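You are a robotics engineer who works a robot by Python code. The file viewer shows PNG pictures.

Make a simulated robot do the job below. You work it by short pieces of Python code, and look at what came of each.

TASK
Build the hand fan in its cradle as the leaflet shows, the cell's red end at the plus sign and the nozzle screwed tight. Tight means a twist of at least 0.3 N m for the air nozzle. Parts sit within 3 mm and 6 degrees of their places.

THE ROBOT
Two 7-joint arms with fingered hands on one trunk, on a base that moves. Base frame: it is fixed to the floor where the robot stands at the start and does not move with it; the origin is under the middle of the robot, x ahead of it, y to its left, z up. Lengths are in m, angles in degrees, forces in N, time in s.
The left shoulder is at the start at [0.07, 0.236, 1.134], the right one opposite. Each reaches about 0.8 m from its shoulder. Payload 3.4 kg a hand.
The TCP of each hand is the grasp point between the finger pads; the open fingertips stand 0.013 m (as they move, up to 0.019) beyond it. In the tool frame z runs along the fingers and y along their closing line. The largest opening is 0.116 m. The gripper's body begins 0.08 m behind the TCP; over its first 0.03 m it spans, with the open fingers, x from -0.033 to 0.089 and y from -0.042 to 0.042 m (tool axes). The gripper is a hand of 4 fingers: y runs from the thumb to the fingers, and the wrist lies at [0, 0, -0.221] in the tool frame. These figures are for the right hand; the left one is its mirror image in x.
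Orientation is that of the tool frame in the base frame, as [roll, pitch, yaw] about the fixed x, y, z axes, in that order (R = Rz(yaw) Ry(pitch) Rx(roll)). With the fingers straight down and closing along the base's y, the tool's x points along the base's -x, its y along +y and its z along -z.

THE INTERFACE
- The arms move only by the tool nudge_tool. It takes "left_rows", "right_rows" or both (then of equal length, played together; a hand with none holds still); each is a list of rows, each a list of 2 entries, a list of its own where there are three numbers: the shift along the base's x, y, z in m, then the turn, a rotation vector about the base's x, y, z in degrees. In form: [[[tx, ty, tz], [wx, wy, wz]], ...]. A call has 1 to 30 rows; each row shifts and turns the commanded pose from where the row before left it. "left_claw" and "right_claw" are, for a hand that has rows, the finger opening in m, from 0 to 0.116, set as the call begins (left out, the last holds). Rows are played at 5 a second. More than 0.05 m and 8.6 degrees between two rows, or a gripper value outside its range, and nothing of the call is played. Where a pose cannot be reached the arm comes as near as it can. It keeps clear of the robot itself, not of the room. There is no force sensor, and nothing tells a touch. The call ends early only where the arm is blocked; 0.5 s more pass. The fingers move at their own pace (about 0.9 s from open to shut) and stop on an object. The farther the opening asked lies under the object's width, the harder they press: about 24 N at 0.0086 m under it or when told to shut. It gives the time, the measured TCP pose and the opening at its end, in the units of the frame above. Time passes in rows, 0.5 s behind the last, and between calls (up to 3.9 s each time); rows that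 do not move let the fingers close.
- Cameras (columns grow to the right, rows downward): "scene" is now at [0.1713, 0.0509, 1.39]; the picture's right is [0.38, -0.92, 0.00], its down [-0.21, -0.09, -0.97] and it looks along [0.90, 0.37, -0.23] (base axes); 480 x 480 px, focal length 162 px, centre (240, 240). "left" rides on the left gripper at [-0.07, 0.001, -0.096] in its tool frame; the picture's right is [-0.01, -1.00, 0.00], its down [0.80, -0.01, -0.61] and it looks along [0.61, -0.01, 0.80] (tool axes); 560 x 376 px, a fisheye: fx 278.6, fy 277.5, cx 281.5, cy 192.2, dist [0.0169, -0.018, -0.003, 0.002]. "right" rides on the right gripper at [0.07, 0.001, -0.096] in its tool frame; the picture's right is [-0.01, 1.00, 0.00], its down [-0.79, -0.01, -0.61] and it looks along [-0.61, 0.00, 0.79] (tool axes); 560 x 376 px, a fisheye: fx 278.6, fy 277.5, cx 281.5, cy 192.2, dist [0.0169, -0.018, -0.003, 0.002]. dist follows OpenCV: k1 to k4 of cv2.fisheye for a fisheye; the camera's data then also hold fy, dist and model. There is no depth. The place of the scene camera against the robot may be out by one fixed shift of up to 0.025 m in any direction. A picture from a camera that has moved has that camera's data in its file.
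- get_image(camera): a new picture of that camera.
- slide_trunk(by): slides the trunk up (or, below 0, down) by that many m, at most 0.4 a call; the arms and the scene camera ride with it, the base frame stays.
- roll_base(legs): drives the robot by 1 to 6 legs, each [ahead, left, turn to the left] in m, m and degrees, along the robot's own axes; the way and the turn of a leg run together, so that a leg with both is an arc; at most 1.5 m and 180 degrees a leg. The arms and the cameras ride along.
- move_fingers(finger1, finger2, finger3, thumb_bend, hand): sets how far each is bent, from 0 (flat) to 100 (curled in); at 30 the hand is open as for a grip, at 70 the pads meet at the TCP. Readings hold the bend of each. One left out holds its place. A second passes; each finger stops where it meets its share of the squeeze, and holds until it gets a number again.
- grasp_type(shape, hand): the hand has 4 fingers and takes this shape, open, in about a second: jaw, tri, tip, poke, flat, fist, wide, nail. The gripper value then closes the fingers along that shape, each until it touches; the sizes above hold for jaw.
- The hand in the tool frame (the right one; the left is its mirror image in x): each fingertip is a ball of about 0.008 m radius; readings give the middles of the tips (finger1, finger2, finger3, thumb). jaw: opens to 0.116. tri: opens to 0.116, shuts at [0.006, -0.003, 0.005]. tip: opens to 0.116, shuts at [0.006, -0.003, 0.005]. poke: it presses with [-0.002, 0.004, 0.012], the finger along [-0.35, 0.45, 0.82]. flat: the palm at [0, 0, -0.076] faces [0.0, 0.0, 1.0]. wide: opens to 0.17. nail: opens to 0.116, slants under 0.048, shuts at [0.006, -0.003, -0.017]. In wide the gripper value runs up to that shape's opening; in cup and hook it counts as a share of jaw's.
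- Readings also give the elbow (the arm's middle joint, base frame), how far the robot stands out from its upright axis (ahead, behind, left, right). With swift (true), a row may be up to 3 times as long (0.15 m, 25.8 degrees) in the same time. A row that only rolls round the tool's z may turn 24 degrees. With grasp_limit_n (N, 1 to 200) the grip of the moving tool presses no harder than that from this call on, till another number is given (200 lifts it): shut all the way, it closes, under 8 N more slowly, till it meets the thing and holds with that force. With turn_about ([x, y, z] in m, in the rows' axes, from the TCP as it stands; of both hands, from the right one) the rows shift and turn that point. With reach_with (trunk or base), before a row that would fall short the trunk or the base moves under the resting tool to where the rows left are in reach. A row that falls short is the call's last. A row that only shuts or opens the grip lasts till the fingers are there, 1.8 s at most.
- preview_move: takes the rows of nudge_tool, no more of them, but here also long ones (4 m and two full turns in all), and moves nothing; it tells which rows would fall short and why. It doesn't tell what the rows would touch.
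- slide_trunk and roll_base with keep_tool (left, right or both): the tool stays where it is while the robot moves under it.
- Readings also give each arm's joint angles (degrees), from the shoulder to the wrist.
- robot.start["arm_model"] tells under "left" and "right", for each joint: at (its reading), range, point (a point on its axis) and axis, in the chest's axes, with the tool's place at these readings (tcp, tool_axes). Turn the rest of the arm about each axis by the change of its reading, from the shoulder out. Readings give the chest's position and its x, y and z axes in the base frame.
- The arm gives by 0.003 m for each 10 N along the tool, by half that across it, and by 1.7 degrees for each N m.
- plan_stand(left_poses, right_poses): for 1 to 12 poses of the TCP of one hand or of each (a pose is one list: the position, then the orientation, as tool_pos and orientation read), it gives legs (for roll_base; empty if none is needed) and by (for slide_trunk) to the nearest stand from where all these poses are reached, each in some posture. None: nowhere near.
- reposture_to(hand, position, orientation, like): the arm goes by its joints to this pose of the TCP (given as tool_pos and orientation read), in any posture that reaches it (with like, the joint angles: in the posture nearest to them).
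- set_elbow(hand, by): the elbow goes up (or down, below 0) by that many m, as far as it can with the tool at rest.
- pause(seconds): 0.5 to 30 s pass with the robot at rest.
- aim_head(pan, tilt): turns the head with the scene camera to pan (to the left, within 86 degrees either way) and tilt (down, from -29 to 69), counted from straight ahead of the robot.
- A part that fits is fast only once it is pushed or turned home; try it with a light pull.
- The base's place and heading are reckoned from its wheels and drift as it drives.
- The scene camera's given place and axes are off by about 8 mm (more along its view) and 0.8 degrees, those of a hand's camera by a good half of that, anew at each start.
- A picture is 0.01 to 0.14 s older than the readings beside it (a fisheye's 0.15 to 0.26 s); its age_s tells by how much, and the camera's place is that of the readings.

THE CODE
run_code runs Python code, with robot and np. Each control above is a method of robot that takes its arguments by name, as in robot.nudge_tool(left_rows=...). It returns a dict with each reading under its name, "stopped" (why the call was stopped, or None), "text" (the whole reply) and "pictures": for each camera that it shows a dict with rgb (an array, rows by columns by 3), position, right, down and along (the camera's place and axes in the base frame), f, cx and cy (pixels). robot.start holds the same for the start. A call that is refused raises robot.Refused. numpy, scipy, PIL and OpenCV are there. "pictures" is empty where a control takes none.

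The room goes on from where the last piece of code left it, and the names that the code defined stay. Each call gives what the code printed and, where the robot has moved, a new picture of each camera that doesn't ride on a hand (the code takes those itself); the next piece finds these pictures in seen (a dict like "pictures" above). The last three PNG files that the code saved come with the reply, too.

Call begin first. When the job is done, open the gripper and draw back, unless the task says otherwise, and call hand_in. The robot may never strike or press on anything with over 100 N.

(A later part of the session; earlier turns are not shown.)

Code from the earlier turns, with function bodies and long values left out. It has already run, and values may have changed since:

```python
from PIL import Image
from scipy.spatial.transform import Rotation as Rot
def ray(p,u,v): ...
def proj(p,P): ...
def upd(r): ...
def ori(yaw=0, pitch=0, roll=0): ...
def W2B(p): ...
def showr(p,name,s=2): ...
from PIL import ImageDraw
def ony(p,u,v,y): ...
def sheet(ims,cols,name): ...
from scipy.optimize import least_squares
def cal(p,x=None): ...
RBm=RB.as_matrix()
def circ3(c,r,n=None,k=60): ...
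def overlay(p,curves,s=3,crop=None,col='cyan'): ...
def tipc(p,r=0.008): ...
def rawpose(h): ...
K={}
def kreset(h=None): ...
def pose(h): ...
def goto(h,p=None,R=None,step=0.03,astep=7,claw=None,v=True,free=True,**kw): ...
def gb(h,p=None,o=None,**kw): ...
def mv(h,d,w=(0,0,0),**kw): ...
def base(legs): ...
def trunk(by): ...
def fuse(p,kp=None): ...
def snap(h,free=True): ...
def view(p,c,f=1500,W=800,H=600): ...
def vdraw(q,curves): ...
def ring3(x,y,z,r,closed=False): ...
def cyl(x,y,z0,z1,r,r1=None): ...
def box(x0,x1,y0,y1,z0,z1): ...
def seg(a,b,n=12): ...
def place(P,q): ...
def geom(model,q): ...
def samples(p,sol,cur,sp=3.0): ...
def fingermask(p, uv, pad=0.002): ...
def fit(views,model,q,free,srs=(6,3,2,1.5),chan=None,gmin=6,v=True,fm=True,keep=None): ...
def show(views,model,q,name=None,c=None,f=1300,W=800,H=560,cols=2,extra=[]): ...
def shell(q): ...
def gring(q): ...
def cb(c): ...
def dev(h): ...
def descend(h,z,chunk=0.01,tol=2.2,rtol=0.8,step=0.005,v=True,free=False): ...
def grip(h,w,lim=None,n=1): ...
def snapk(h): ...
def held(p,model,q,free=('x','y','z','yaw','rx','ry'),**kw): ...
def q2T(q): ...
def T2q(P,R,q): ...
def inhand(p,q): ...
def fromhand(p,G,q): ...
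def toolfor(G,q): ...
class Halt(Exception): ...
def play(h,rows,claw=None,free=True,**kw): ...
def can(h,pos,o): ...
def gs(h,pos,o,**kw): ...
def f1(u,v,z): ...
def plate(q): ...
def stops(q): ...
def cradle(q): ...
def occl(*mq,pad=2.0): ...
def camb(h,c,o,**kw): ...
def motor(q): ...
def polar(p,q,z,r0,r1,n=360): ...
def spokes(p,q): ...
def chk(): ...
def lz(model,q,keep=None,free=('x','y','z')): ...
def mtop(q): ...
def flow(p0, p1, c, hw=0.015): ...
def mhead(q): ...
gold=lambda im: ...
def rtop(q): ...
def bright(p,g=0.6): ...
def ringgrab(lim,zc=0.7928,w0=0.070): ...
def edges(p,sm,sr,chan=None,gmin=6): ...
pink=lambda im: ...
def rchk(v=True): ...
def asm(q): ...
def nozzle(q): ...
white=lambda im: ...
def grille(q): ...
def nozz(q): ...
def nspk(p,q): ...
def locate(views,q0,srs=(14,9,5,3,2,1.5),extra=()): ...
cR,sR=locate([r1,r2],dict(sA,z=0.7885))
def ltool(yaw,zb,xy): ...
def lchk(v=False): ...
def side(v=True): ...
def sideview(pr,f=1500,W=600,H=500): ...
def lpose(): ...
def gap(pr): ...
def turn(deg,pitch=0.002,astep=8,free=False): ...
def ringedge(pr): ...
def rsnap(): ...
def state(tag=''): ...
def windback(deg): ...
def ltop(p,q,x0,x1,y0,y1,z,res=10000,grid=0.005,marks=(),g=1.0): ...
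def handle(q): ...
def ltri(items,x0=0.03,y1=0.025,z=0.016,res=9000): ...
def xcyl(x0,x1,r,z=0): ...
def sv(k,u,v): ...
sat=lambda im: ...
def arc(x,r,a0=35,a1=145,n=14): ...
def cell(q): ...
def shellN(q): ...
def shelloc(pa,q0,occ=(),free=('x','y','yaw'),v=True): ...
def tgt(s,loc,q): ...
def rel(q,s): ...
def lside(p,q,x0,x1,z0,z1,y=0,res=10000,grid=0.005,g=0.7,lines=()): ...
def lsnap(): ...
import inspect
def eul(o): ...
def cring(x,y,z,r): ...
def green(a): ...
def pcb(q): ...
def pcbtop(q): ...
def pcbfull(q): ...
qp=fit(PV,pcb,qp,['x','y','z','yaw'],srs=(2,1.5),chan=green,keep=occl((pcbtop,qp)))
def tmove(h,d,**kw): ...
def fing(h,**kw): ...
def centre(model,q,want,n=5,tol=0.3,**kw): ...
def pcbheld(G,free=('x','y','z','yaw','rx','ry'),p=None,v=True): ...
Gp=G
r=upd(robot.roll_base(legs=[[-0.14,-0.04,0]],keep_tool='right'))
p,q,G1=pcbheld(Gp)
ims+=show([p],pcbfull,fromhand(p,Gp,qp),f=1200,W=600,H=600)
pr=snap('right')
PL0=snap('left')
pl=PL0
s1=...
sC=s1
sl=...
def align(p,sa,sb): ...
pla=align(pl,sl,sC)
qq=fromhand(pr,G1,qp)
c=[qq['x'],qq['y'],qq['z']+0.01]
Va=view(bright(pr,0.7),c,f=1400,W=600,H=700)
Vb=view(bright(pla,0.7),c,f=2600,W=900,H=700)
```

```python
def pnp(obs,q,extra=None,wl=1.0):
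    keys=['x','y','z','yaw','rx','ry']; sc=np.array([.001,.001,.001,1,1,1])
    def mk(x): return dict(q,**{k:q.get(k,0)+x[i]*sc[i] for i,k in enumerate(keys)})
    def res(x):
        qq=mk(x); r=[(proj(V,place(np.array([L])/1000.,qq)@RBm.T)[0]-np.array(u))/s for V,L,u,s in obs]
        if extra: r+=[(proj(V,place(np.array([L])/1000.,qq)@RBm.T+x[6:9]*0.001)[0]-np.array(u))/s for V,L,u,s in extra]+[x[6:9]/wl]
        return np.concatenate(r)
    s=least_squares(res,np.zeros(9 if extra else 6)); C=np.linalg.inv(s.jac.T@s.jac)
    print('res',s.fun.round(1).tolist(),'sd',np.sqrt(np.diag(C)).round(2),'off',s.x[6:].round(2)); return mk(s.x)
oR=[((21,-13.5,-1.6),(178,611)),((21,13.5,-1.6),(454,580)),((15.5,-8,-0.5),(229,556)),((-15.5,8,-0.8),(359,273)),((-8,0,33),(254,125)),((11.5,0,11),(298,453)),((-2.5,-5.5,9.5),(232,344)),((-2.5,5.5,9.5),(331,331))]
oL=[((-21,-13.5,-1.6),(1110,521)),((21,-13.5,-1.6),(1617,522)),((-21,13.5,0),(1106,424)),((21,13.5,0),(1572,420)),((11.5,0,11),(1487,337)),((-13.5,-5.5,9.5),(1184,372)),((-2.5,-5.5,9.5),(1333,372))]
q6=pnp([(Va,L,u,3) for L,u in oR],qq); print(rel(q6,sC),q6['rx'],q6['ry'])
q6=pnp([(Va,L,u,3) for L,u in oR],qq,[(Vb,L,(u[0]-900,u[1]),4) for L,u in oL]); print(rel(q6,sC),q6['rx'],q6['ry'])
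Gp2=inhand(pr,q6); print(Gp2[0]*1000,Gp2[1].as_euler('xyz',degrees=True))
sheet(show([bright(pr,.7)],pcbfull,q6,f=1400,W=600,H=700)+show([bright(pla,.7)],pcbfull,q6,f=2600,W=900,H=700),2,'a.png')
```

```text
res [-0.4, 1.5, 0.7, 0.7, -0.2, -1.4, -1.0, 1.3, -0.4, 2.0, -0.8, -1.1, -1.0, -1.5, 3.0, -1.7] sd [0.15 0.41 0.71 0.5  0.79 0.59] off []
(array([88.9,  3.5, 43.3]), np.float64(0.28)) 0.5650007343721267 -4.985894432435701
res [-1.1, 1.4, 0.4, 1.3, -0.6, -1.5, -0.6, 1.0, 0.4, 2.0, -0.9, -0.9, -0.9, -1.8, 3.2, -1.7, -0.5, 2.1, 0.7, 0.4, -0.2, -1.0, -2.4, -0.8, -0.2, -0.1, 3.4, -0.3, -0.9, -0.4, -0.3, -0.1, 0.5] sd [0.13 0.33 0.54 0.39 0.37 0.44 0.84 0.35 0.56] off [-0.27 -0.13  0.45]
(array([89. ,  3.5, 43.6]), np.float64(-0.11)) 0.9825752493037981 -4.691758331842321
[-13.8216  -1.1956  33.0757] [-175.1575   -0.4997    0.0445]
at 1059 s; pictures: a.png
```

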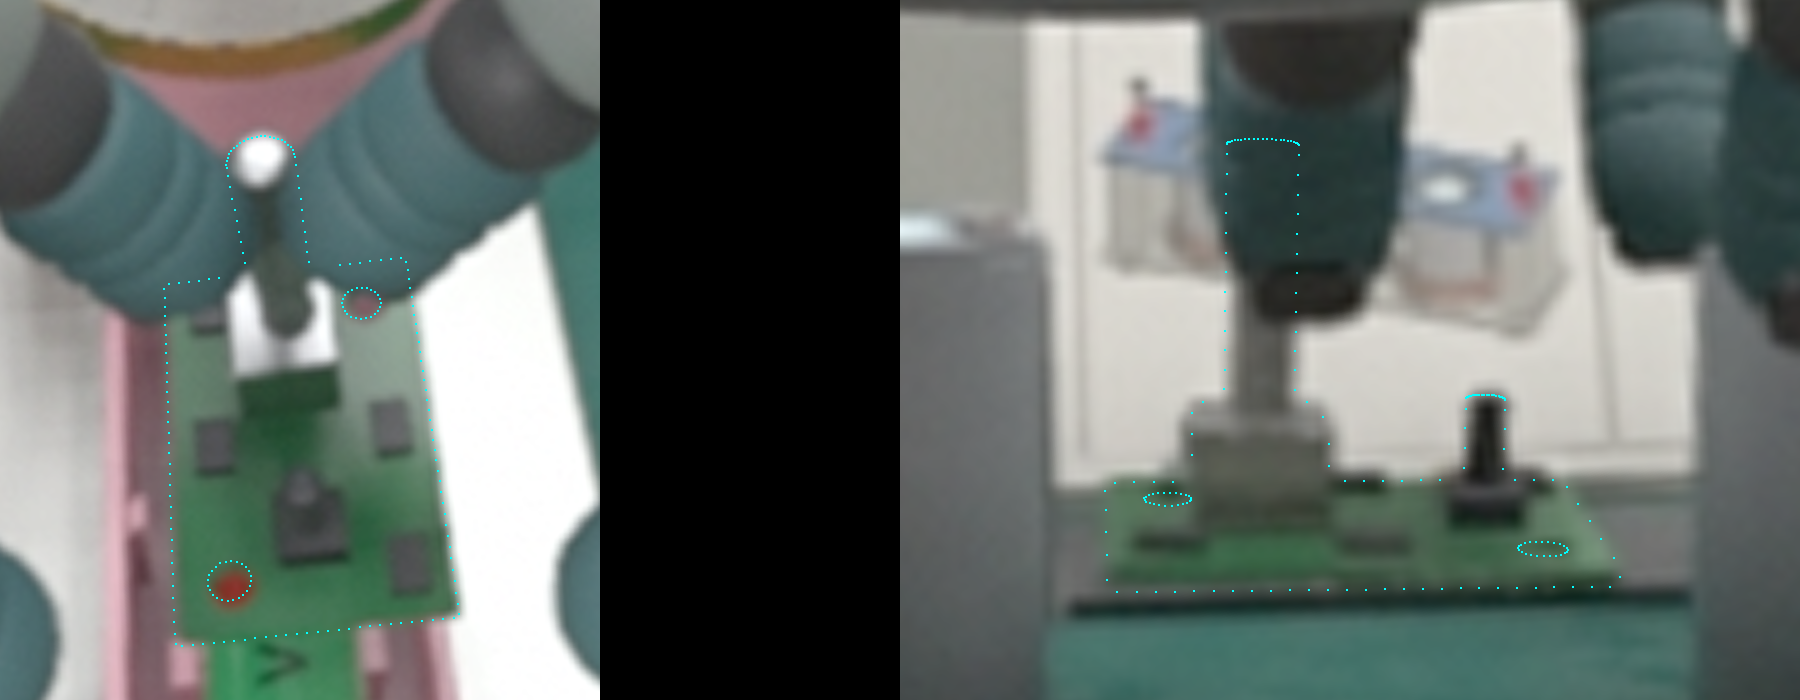

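```python
def pcbtop(q): return [cyl(-0.008,0,0.0095,0.033,0.0026),box(-0.014,-0.0022,-0.0055,0.0055,0,0.0093)],[]
def goPart(G,loc,q,**kw):
    P,R=toolfor(G,tgt(sC,np.array(loc)/1000.,q)); return goto('right',P,R,**kw)
goPart(Gp2,[66,0,32],qp,step=0.01)
goPart(Gp2,[59.6,0,22],qp,step=0.005)
def look(G,model,qq0,f1=1400,f2=2600,dz=0.008,free=True):
    global pr,pl,pla,Va,Vb,sR
    pr=snap('right',free); pl=lsnap(); qq=fromhand(pr,G,qq0)
    sR=fit([pr],shellN,sC,['x','y','yaw'],srs=(3,2,1.5),chan=pink,gmin=5,keep=lambda p,uv,P:occl((model,qq),pad=3)(p,uv,P)&(P[:,2]<0.826))
    pla=align(pl,sl,sR); print('by G',rel(qq,sR),round(qq['rx'],1),round(qq['ry'],1))
    c=[qq['x'],qq['y'],qq['z']+dz]
    Va=view(bright(pr,0.7),c,f=f1,W=600,H=700); Vb=view(bright(pla,0.7),c,f=f2,W=900,H=700)
    return qq
def drawm(V,p,model,q,extra=()):
    im=Image.fromarray(V['rgb']); d=ImageDraw.Draw(im); sol,cur=geom(model,q)
    sm=samples(p,sol,cur,2.0); uv=np.array([s[4] for s in sm]); U=proj(V,p['position']+ray(p,uv[:,0],uv[:,1]))-0.5
    for u in U: d.rectangle([u[0]-0.5,u[1]-0.5,u[0]+0.5,u[1]+0.5],fill='cyan')
    for e in extra:
        U=proj(V,np.asarray(e)@RBm.T)-0.5; d.line([tuple(x) for x in U],fill='yellow')
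    return im
qq=look(Gp2,pcbfull,qp)
pins=lambda s:[place(np.array([[x,y,0.008],[x,y,0.0128]]),s) for x,y in((0.0745,-0.008),(0.0437,0.0081))]
sheet([drawm(Va,pr,pcbfull,qq,pins(sR)),drawm(Vb,pla,pcbfull,qq,pins(sR))],2,'a.png'); showr(pr,'b.png')
```

```text
right B [0.8964 0.3673 0.8519] err [-1.2 -0.6 -1. ] [-0.2 -0.2 -0.1] w 0.0365 q [68, 29, -92, 84, -104, 78, 56]
right B [0.8979 0.374  0.8436] err [ 0.6 -0.4  0.7] [-0.2 -0.2 -0.1] w 0.0365 q [68, 27, -92, 82, -104, 77, 56]
fit n 121 med|e| 0.32 x=0.8908(0.17) y=0.4437(0.85) yaw=-86.5420(0.08)
by G (array([56.4,  1.3, 22.4]), np.float64(-0.04)) -0.2 -0.3
at 1062 s; pictures: scene, a.png, b.png
```

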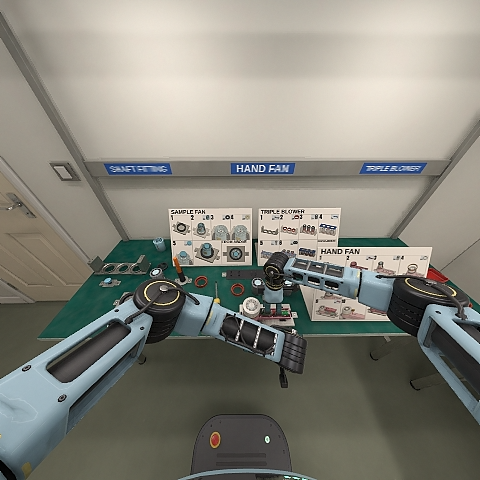

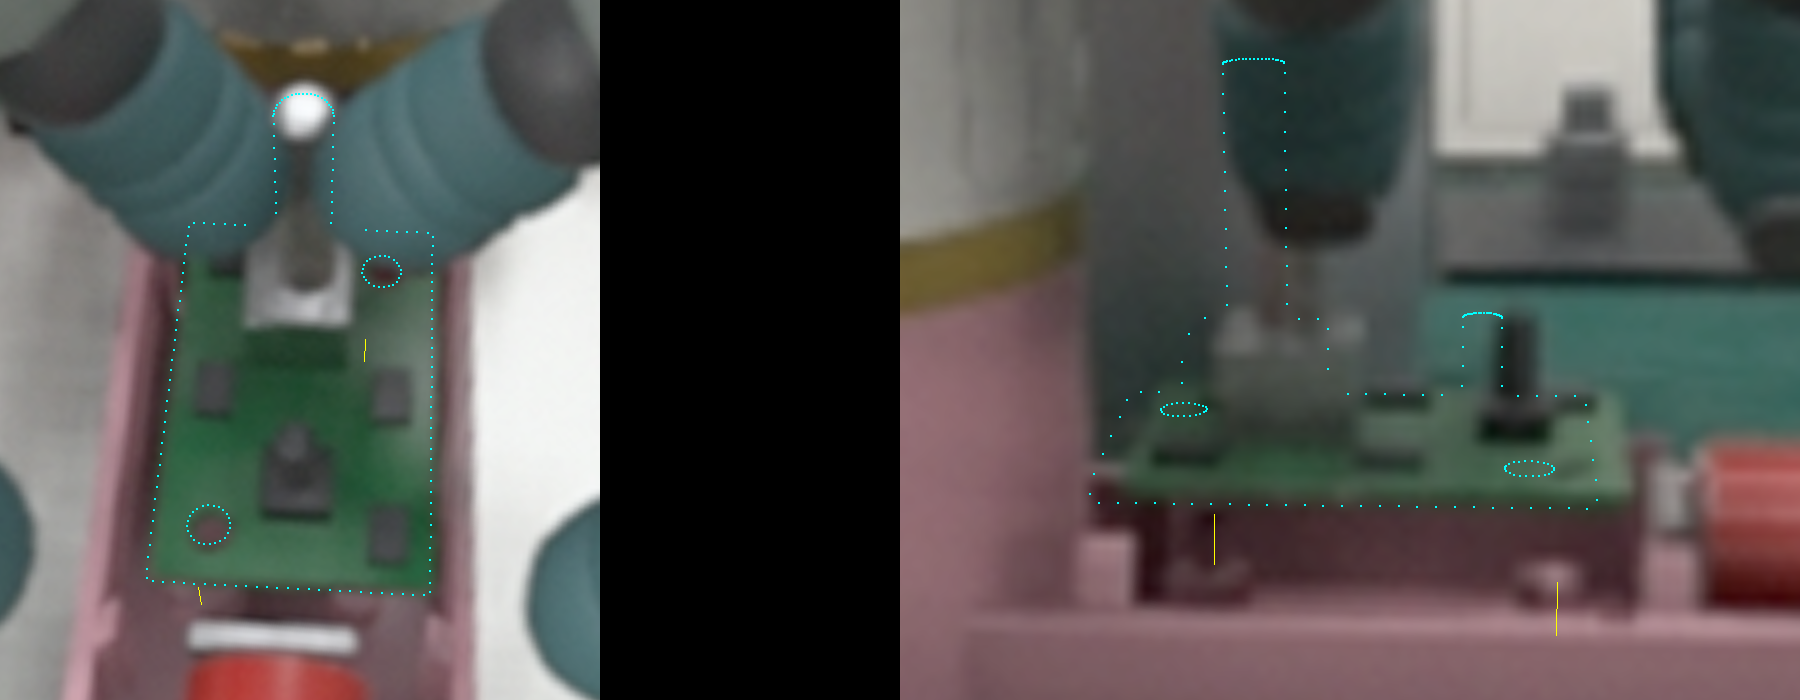

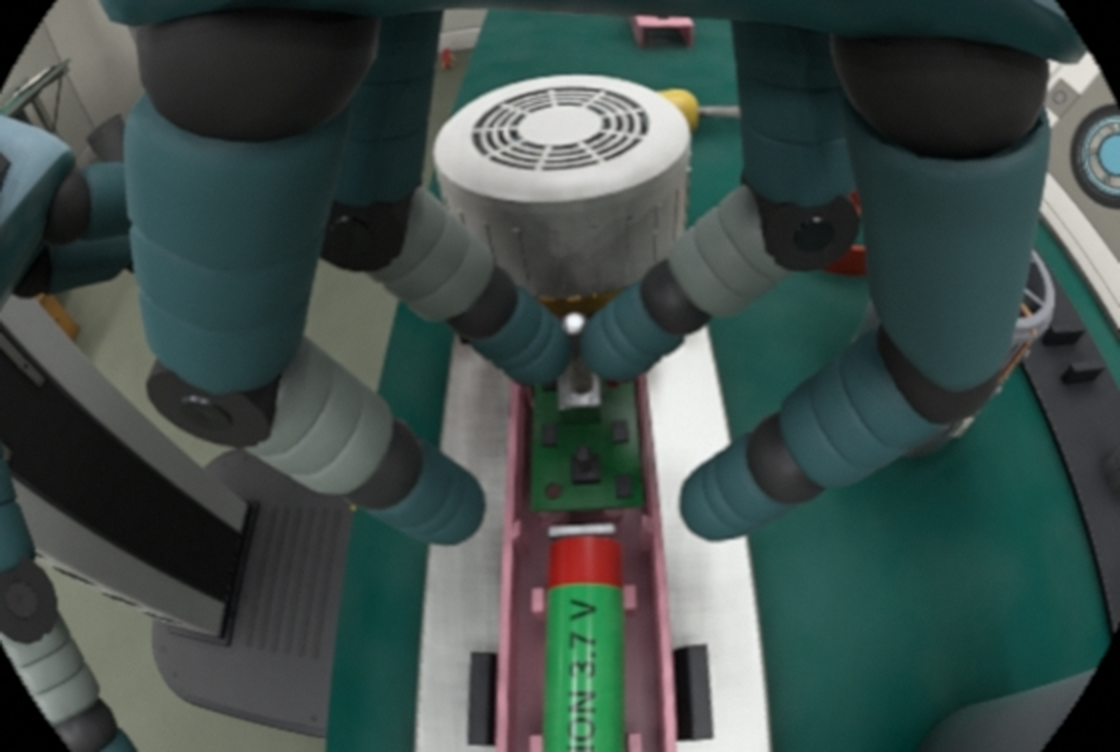

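```python
def look(G,model,qq0,f1=1400,f2=2600,dz=0.008,free=True):
    global pr,pl,pla,Va,Vb,sR
    pr=snap('right',free); pl=lsnap(); qq=fromhand(pr,G,qq0)
    sR=fit([pr],shellN,sC,['x','yaw'],srs=(3,2,1.5),chan=pink,gmin=5,keep=lambda p,uv,P:occl((model,qq),pad=3)(p,uv,P)&(P[:,2]<0.826))
    pla=align(pl,sl,sR); print('by G',rel(qq,sR),round(qq['rx'],1),round(qq['ry'],1))
    c=[qq['x'],qq['y'],qq['z']+dz]
    Va=view(bright(pr,0.7),c,f=f1,W=600,H=700); Vb=view(bright(pla,0.7),c,f=f2,W=900,H=700)
    return qq
def lmove(d,**kw):
    v=Rot.from_euler('z',sC['yaw'],degrees=True).apply(d); return mv('right',v,**kw)
lmove([-0.7,-1.1,-6.5],step=0.004)
qq=look(Gp2,pcbfull,qp)
sheet([drawm(Va,pr,pcbfull,qq,pins(sR)),drawm(Vb,pla,pcbfull,qq,pins(sR))],2,'a.png')
```

```text
right B [0.8965 0.3747 0.8378] err [ 0.2 -0.1  1.2] [-0.1 -0.2 -0.2] w 0.0365 q [67, 27, -93, 82, -105, 77, 56]
fit n 123 med|e| 0.18 x=0.8909(0.11) yaw=-86.5232(0.07)
by G (array([59.2, -0.5, 16.1]), np.float64(-0.06)) -0.2 -0.3
at 1064 s; pictures: scene, a.png
```

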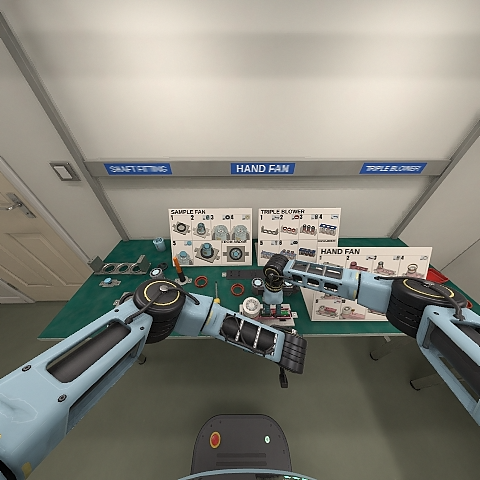

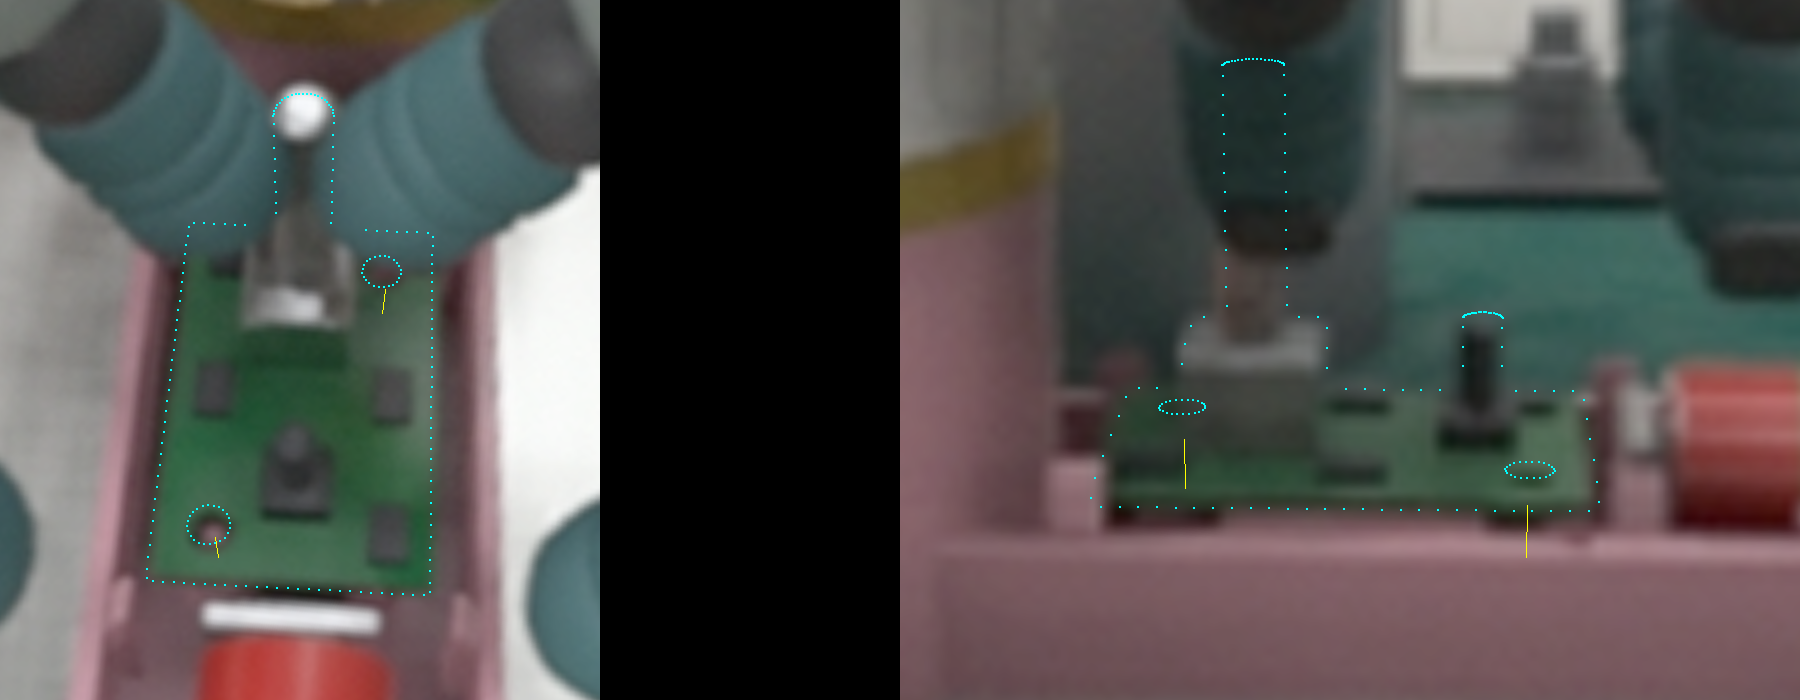

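```python
lmove([-0.2,0.4,-3],step=0.003,free=False)
qq=look(Gp2,pcbfull,qp,free=False)
ims=[drawm(Va,pr,pcbfull,qq,pins(sR)),drawm(Vb,pla,pcbfull,qq,pins(sR))]
sheet(ims,2,'a.png')
```

```text
right B [0.8965 0.3746 0.8344] err [-0.1 -0.4  0.6] [-0.  -0.1 -0.1] w 0.0365 q [67, 27, -93, 81, -105, 76, 56]
fit n 122 med|e| 0.28 x=0.8910(0.13) yaw=-86.4317(0.08)
by G (array([59.2, -0.2, 12.9]), np.float64(-0.15)) -0.2 -0.3
at 1066 s; pictures: scene, a.png
```

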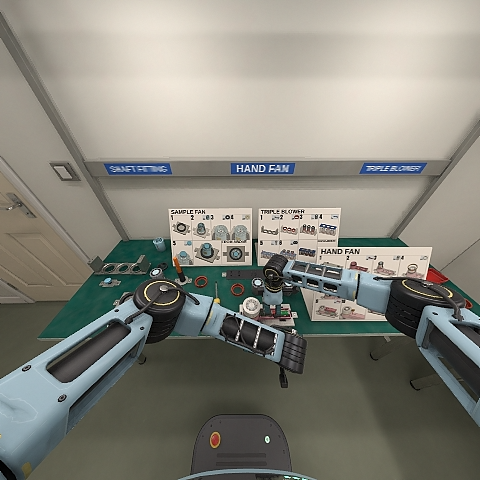

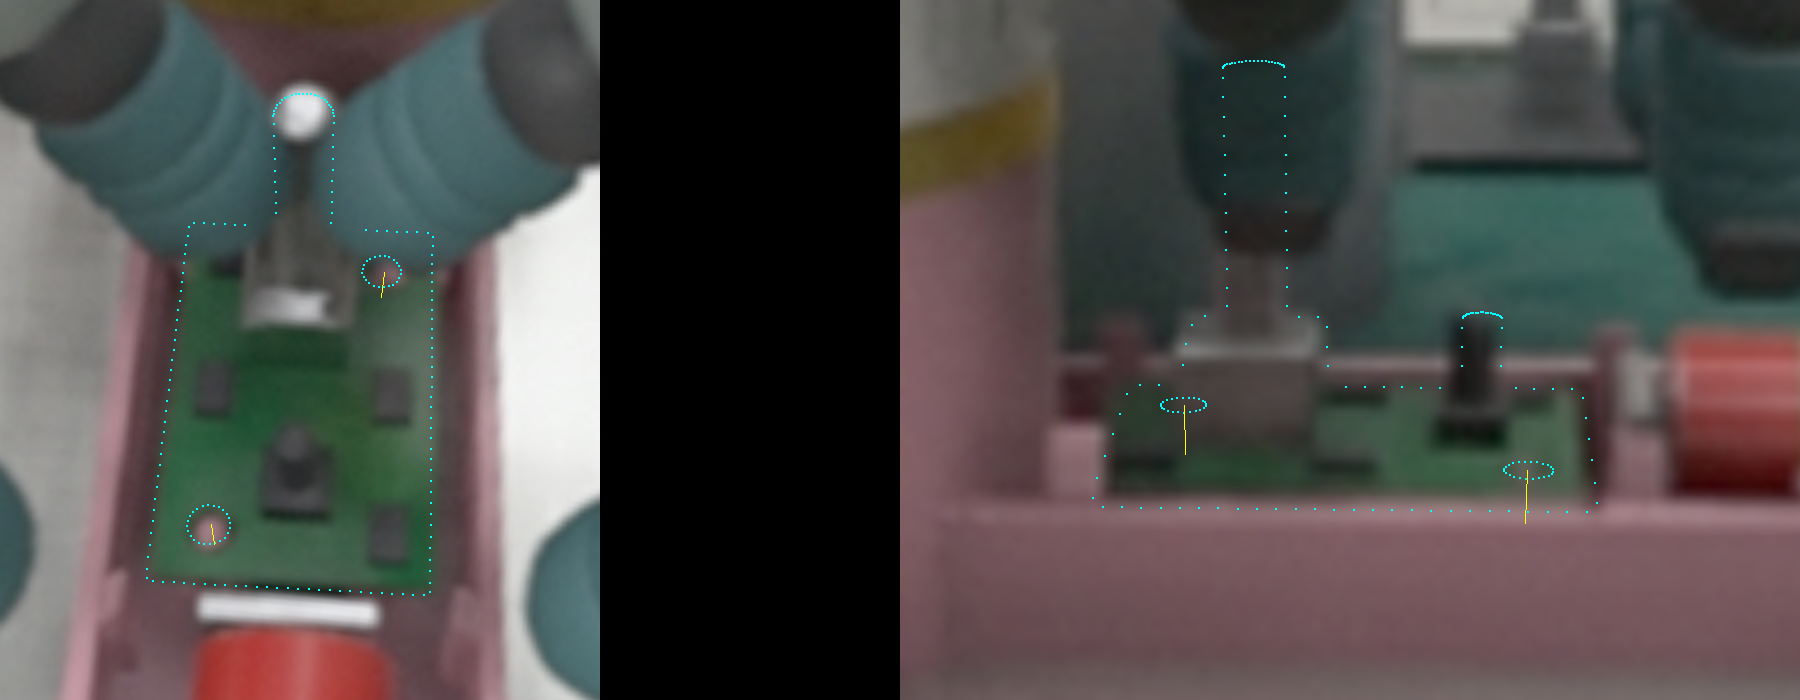

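```python
ims=[]
for dz in (-2.5,-2):
    lmove([0,0,dz],step=0.003,free=False)
    qq=look(Gp2,pcbfull,qp,free=False)
    ims+=[drawm(Va,pr,pcbfull,qq,pins(sR)).crop((0,50,600,700)),lside(pl,sl,0.03,0.095,0.0,0.055,res=12000)]
sheet(ims,2,'a.png')
```

```text
right B [0.8977 0.3746 0.8314] err [ 1.1 -0.5  0.1] [-0.  -0.1 -0.1] w 0.0365 q [67, 27, -93, 81, -105, 76, 56]
fit n 116 med|e| 0.26 x=0.8917(0.12) yaw=-86.5818(0.07)
by G (array([59.7, -0.1, 10.4]), np.float64(-0.1)) -0.2 -0.3
right B [0.8977 0.374  0.8288] err [ 1.  -1.1 -0.5] [-0.  -0.1  0. ] w 0.0365 q [66, 27, -93, 80, -105, 76, 56]
fit n 114 med|e| 0.31 x=0.8915(0.13) yaw=-86.4731(0.07)
by G (array([59.7, -0.1,  7.9]), np.float64(-0.11)) -0.2 -0.3
at 1069 s; pictures: scene, a.png
```

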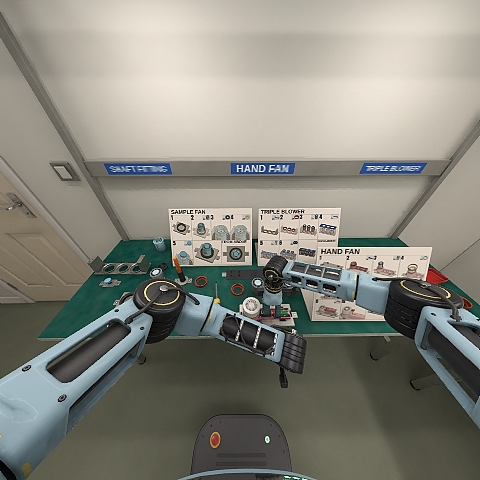

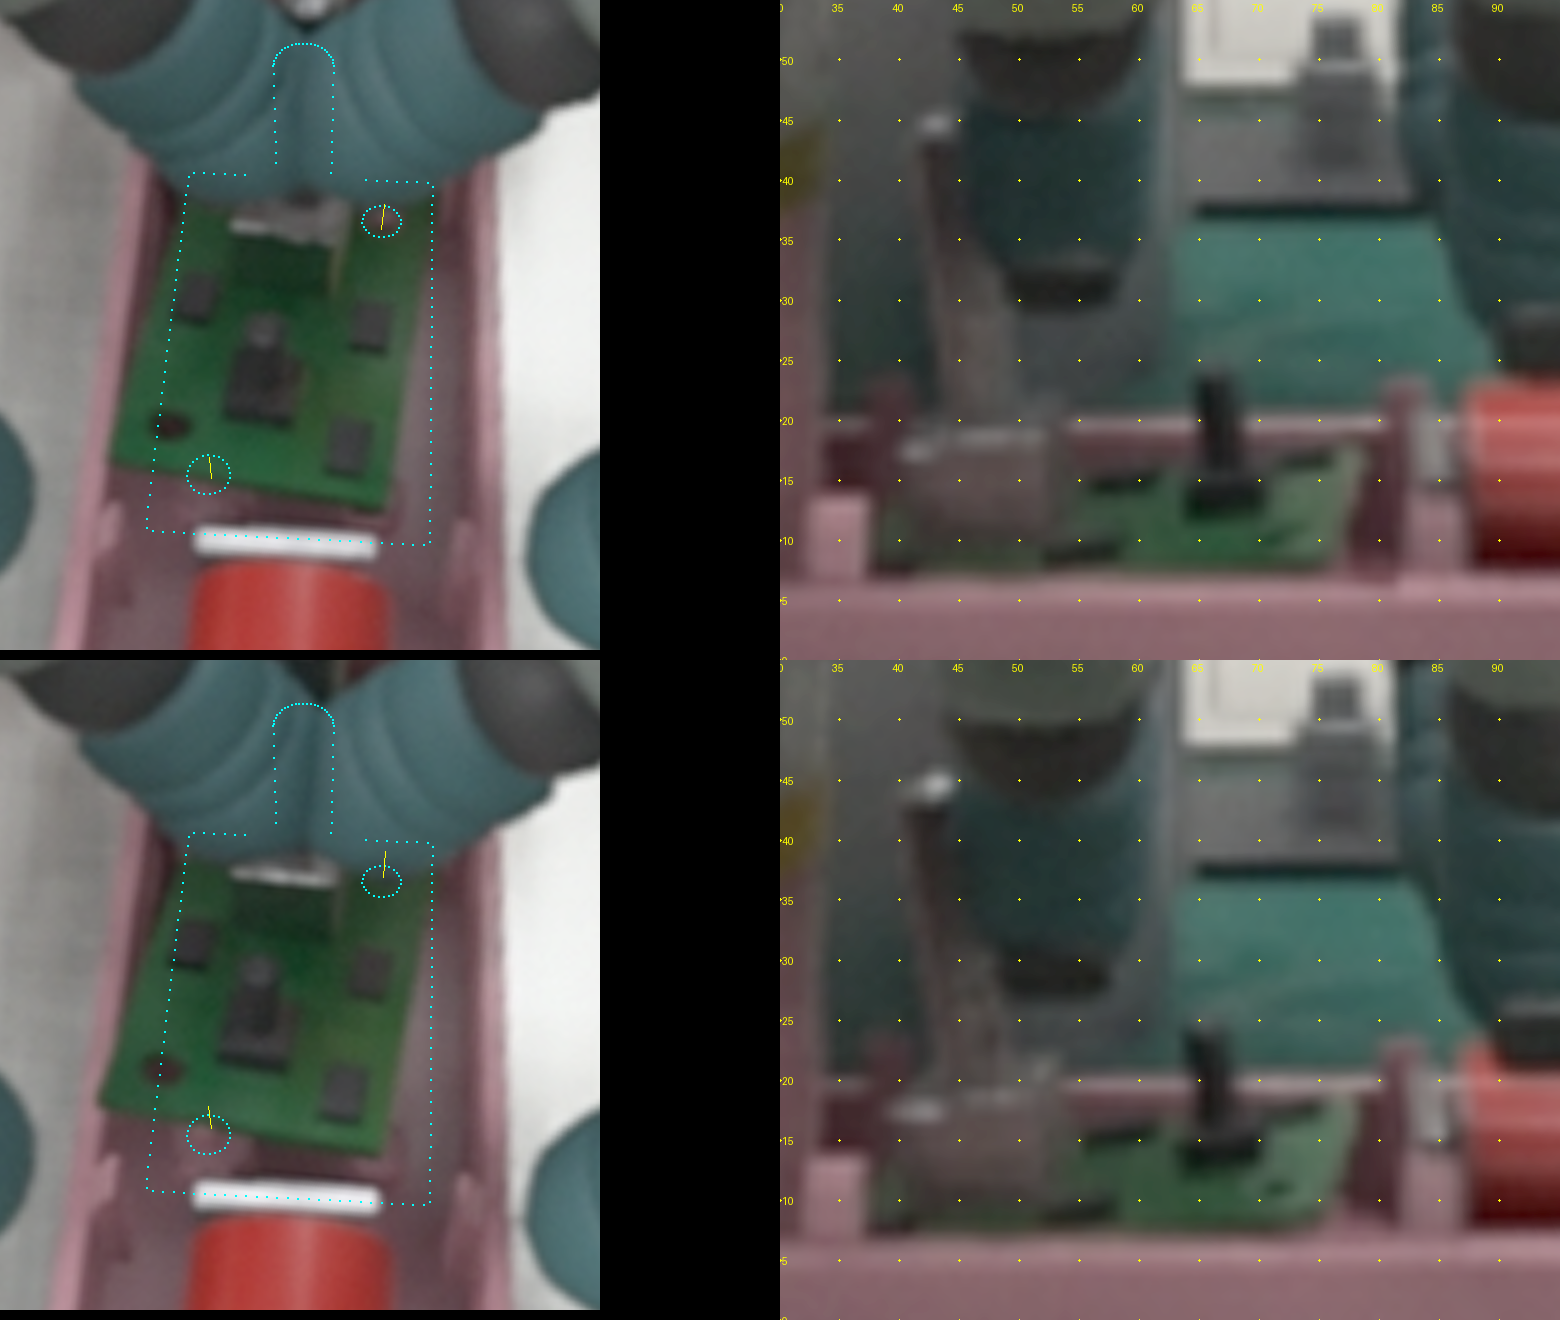

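```python
fing('right',finger2=66,finger3=66)
fing('right',finger2=60,finger3=60)
lmove([0,0,4],step=0.004,free=False)
qq=look(Gp2,pcbfull,qp,free=False)
sheet([Va['rgb'],lside(pl,sl,0.03,0.095,0.0,0.055,res=12000)],2,'a.png')
ltop(pr,sR,0.03,0.10,-0.025,0.025,0.011,res=14000,marks=[(0.0745,-0.008),(0.0437,0.0081)],g=0.7).save('b.png')
```

```text
bend [58.0, 66.0, 66.0, 58.0] w 0.0365 [[0.0191, 0.0255, 0.0048], [-0.0194, 0.0133, 0.004], [-0.0186, -0.0131, 0.0051], [0.0185, -0.0256, 0.0049]] None
bend [58.0, 61.0, 61.0, 58.0] w 0.0365 [[0.0191, 0.0255, 0.0048], [-0.0189, 0.022, 0.0049], [-0.0192, -0.0206, 0.0054], [0.0185, -0.0256, 0.0049]] None
right B [0.8977 0.3757 0.8344] err [1.  0.6 1.1] [-0.  -0.1  0. ] w 0.0365 q [67, 27, -93, 81, -105, 76, 56]
fit n 132 med|e| 0.23 x=0.8913(0.10) yaw=-86.4085(0.06)
by G (array([58.4, -0. , 13.1]), np.float64(-0.28)) -0.2 -0.3
at 1072 s; pictures: scene, a.png, b.png
```

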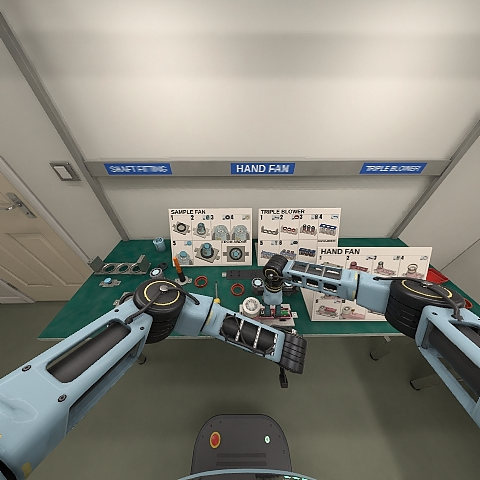

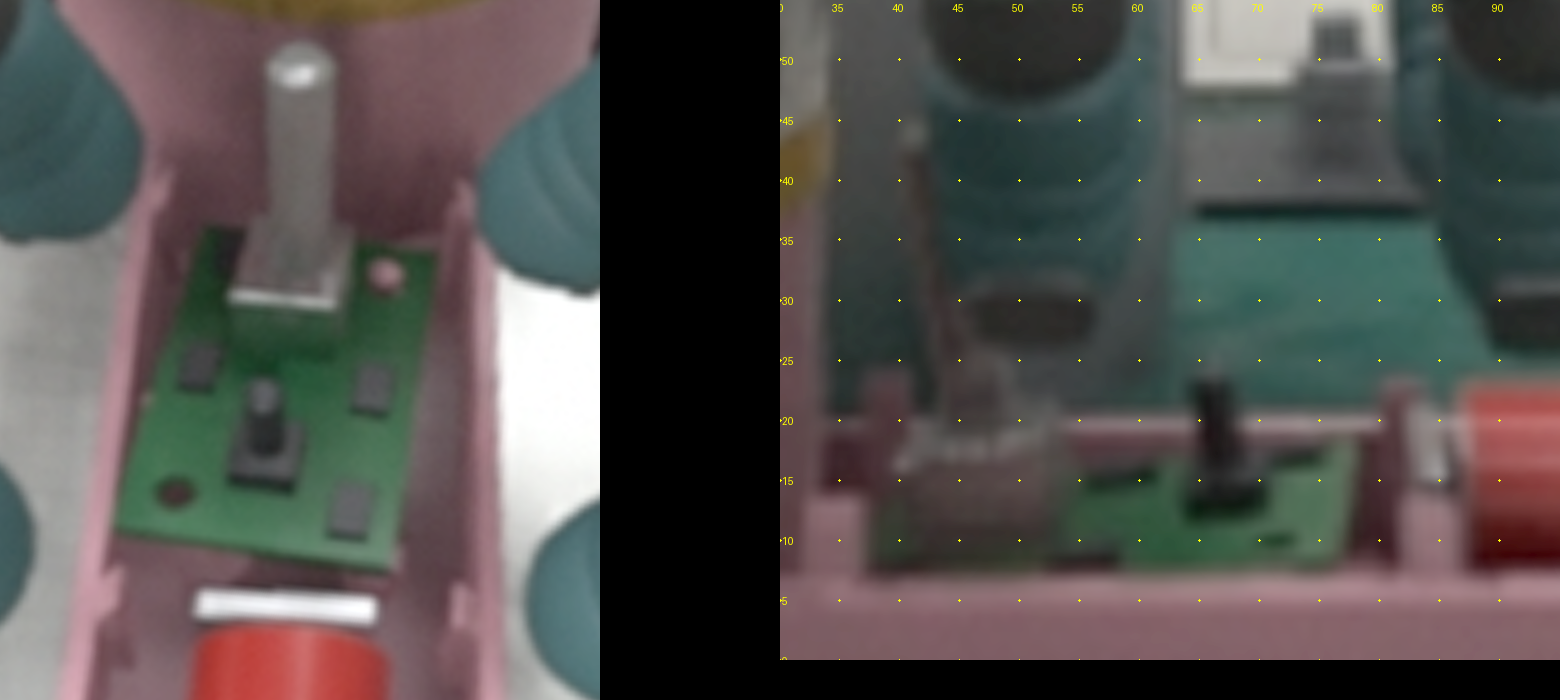

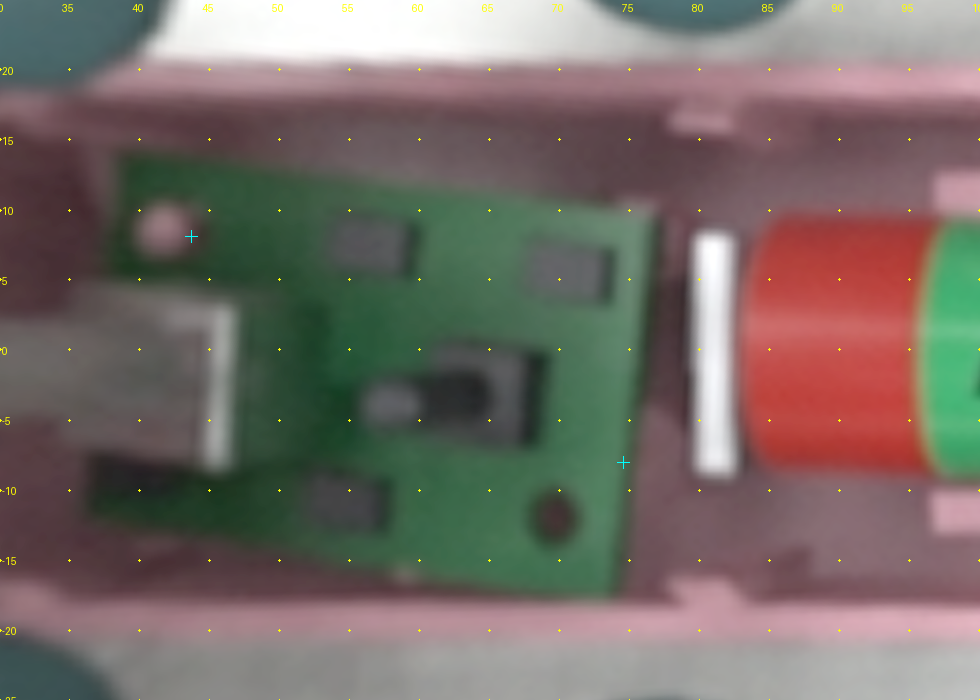

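```python
lmove([8,0,6],step=0.005)
fing('right',finger2=63,finger3=58)
def goloc(loc,dyaw=0,**kw):
    c=place(np.array([loc])/1000.,sC)[0]; return gb('right',c,ori(sC['yaw']+180+dyaw,0,0),**kw)
sC=dict(sC,x=0.8913)
goloc([86.5,1,42],step=0.01)
goloc([86.5,1,30.5],step=0.004)
def look2(x0=0.03,x1=0.095,zt=0.012,free=True,z1=0.055):
    global pr,pl
    pr=snap('right',free); pl=lsnap()
    T=q2T(sC); print('tips local',(T[1].inv().apply(pr['tp']+pr['tR'].apply(pr['tips'])-T[0])*1000).round(1).tolist())
    return [ltop(pr,sC,x0,x1,-0.025,0.025,zt,res=10000,g=0.7),lside(pl,sl,x0,x1,0.0,z1,res=10000)]
ims=look2()
for dy in (3,):
    lmove([0,dy,0],step=0.002,free=False); ims+=look2()
sheet(ims,2,'a.png')
```

```text
right B [0.8983 0.3671 0.8395] err [ 1.2 -0.   0.2] [-0.  -0.1 -0.1] w 0.0365 q [67, 29, -93, 83, -105, 77, 55]
bend [58.0, 63.0, 57.0, 58.0] w 0.0365 [[0.0191, 0.0255, 0.0048], [-0.0197, 0.0179, 0.0056], [-0.0189, -0.0272, 0.0047], [0.0185, -0.0256, 0.0049]] None
right B [0.899  0.3607 0.831 ] err [ 1.3 -0.2  1.2] [ 0.3  0.4 -0. ] w 0.0365 q [66, 32, -93, 87, -109, 73, 58]
right B [0.8981 0.3603 0.8183] err [ 0.5 -0.6  0. ] [ 0.4  0.1 -0.1] w 0.0365 q [65, 31, -94, 86, -110, 71, 58]
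tips local [[105.6, -24.2, 25.4], [66.8, -16.6, 24.9], [67.7, 28.5, 25.8], [105.1, 26.9, 25.3]]
right B [0.9005 0.3609 0.8181] err [-0.2 -0.1 -0.2] [ 0.2  0.1 -0.1] w 0.0365 q [65, 31, -94, 85, -110, 71, 57]
tips local [[105.3, -20.9, 25.5], [66.5, -13.2, 25.0], [67.4, 31.9, 25.9], [104.8, 30.2, 25.4]]
at 1079 s; pictures: scene, a.png
```

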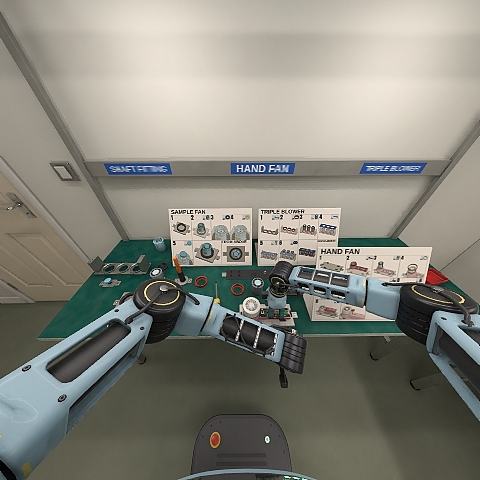

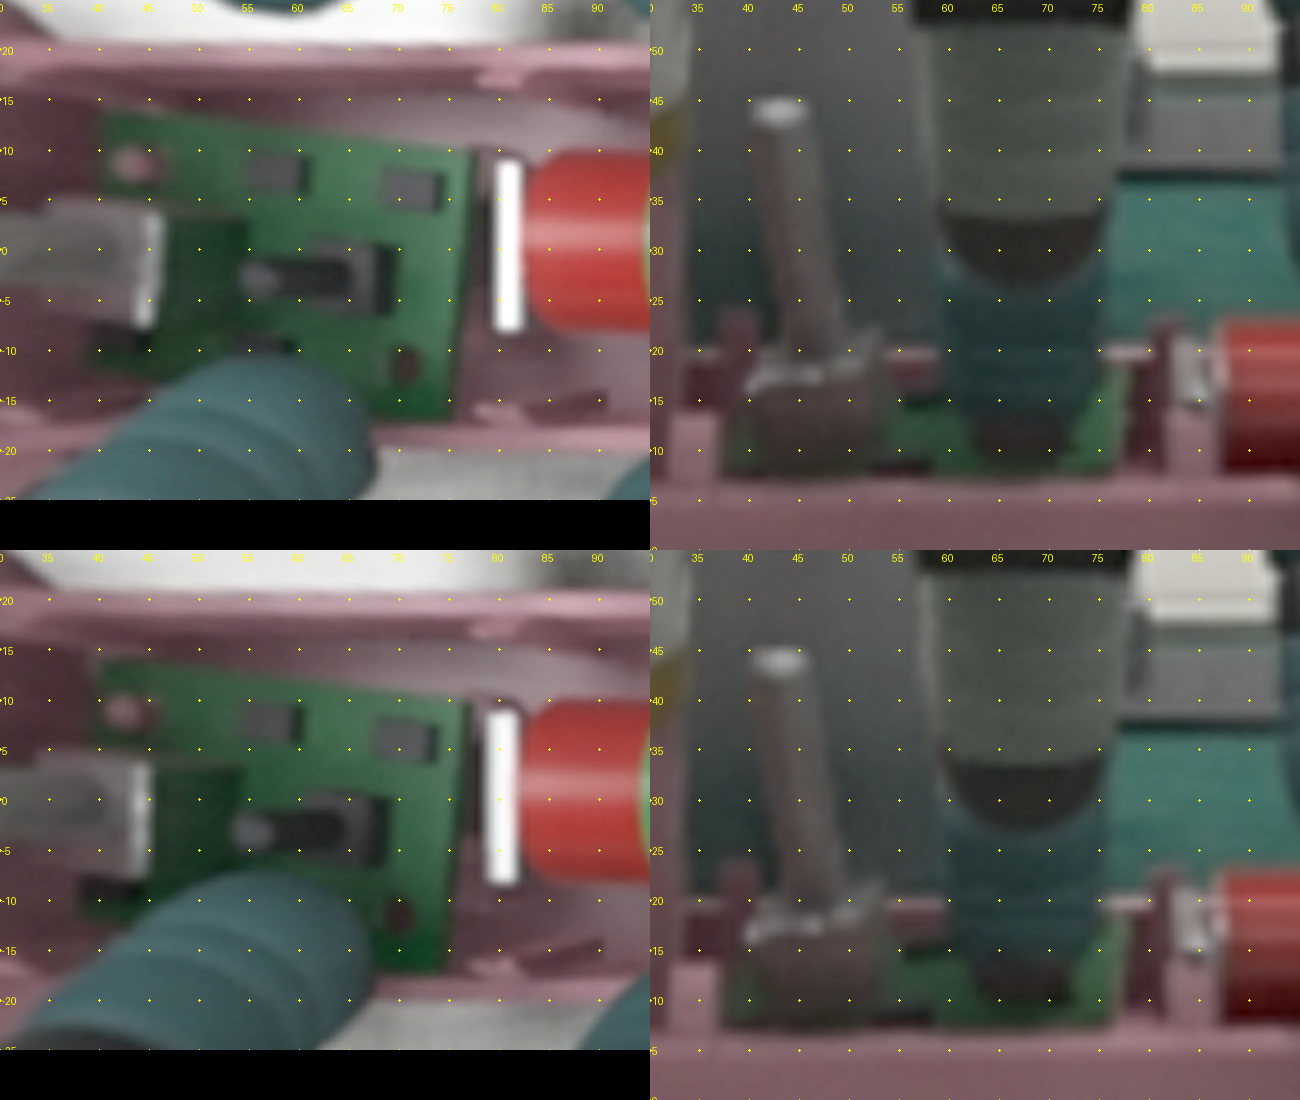

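```python
ims=[]
for dy in (2.5,2):
    lmove([0.3,dy,0],step=0.0012,free=False); ims+=look2()
sheet(ims,2,'a.png')
```

```text
right B [0.9032 0.362  0.8177] err [-0.1  1.1 -0.6] [ 0.2  0.1 -0.1] w 0.0365 q [65, 30, -94, 84, -110, 71, 57]
tips local [[106.3, -18.6, 25.6], [67.5, -10.9, 25.1], [68.4, 34.2, 26.0], [105.8, 32.5, 25.5]]
right B [0.9051 0.3606 0.8174] err [-0.1 -0.1 -0.9] [ 0.2 -0.  -0.1] w 0.0365 q [65, 30, -94, 83, -110, 71, 56]
tips local [[106.3, -17.0, 25.3], [67.5, -9.3, 24.8], [68.4, 35.8, 25.7], [105.8, 34.1, 25.2]]
at 1083 s; pictures: scene, a.png
```

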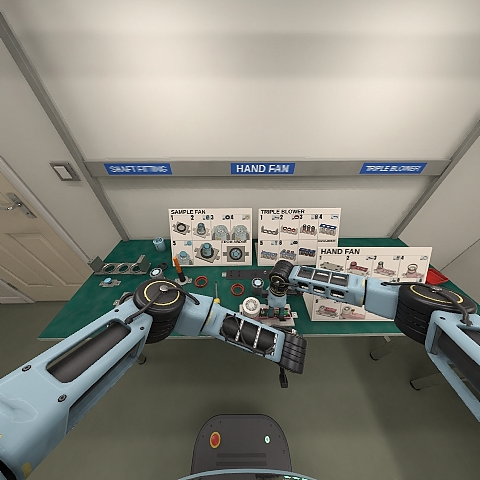

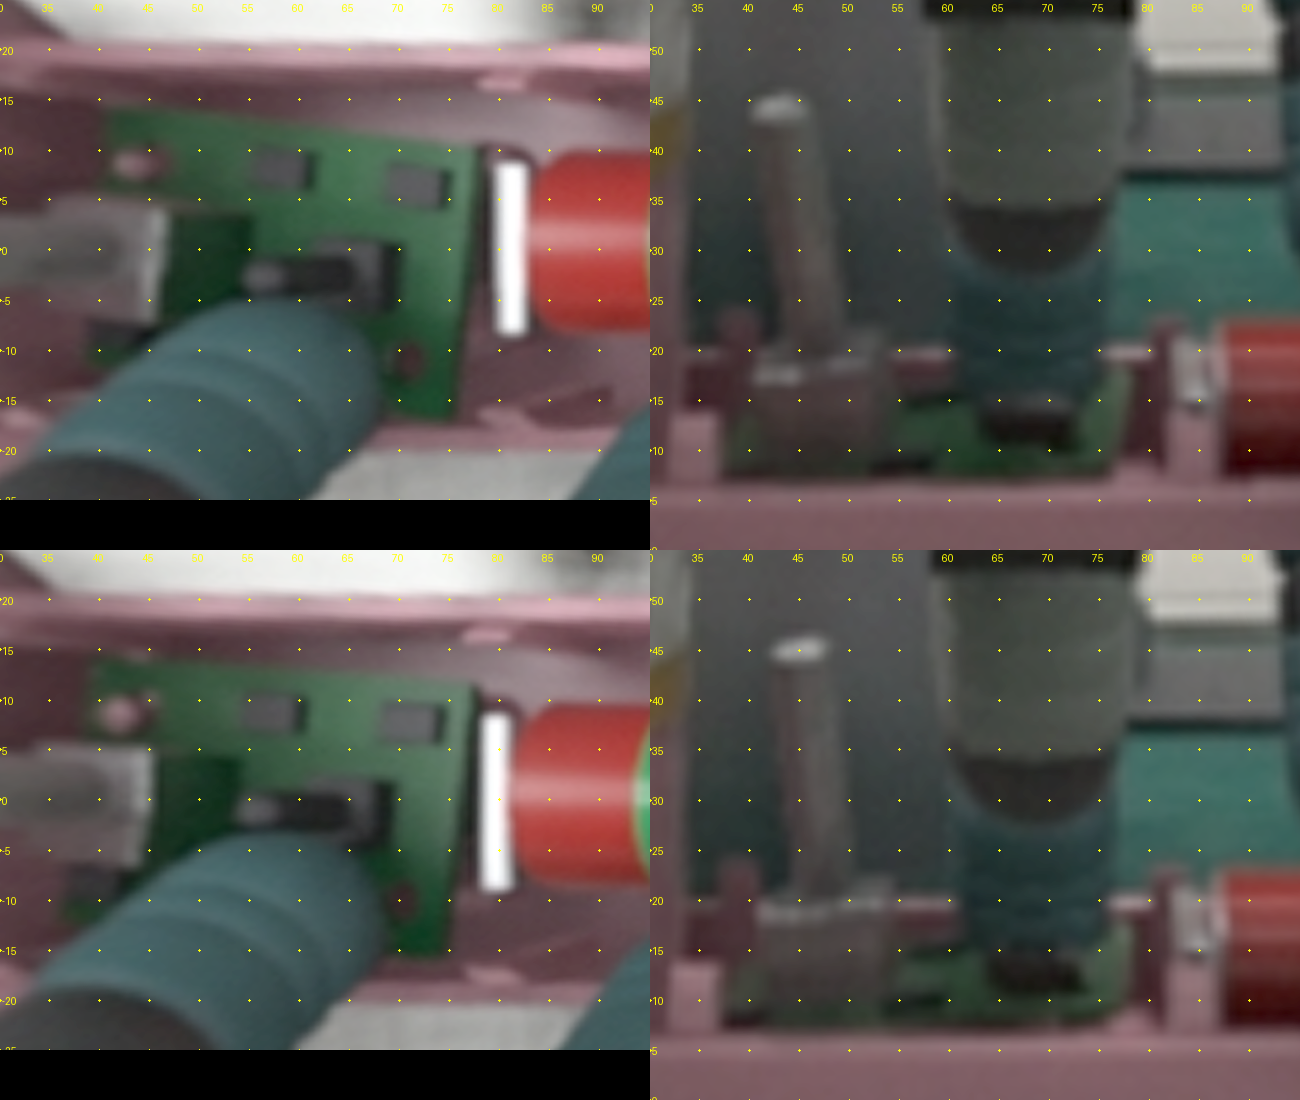

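```python
ims=[]
for dy in (1.5,):
    lmove([0.3,dy,0],step=0.0008,free=False); ims+=look2()
sheet(ims,2,'a.png')
```

```text
right B [0.9067 0.3606 0.8167] err [-0.   0.1 -1.6] [ 0.2 -0.  -0.1] w 0.0365 q [65, 30, -94, 83, -109, 71, 56]
tips local [[106.3, -15.6, 24.9], [67.5, -8.0, 24.3], [68.4, 37.1, 25.2], [105.8, 35.5, 24.8]]
at 1084 s; pictures: scene, a.png
```

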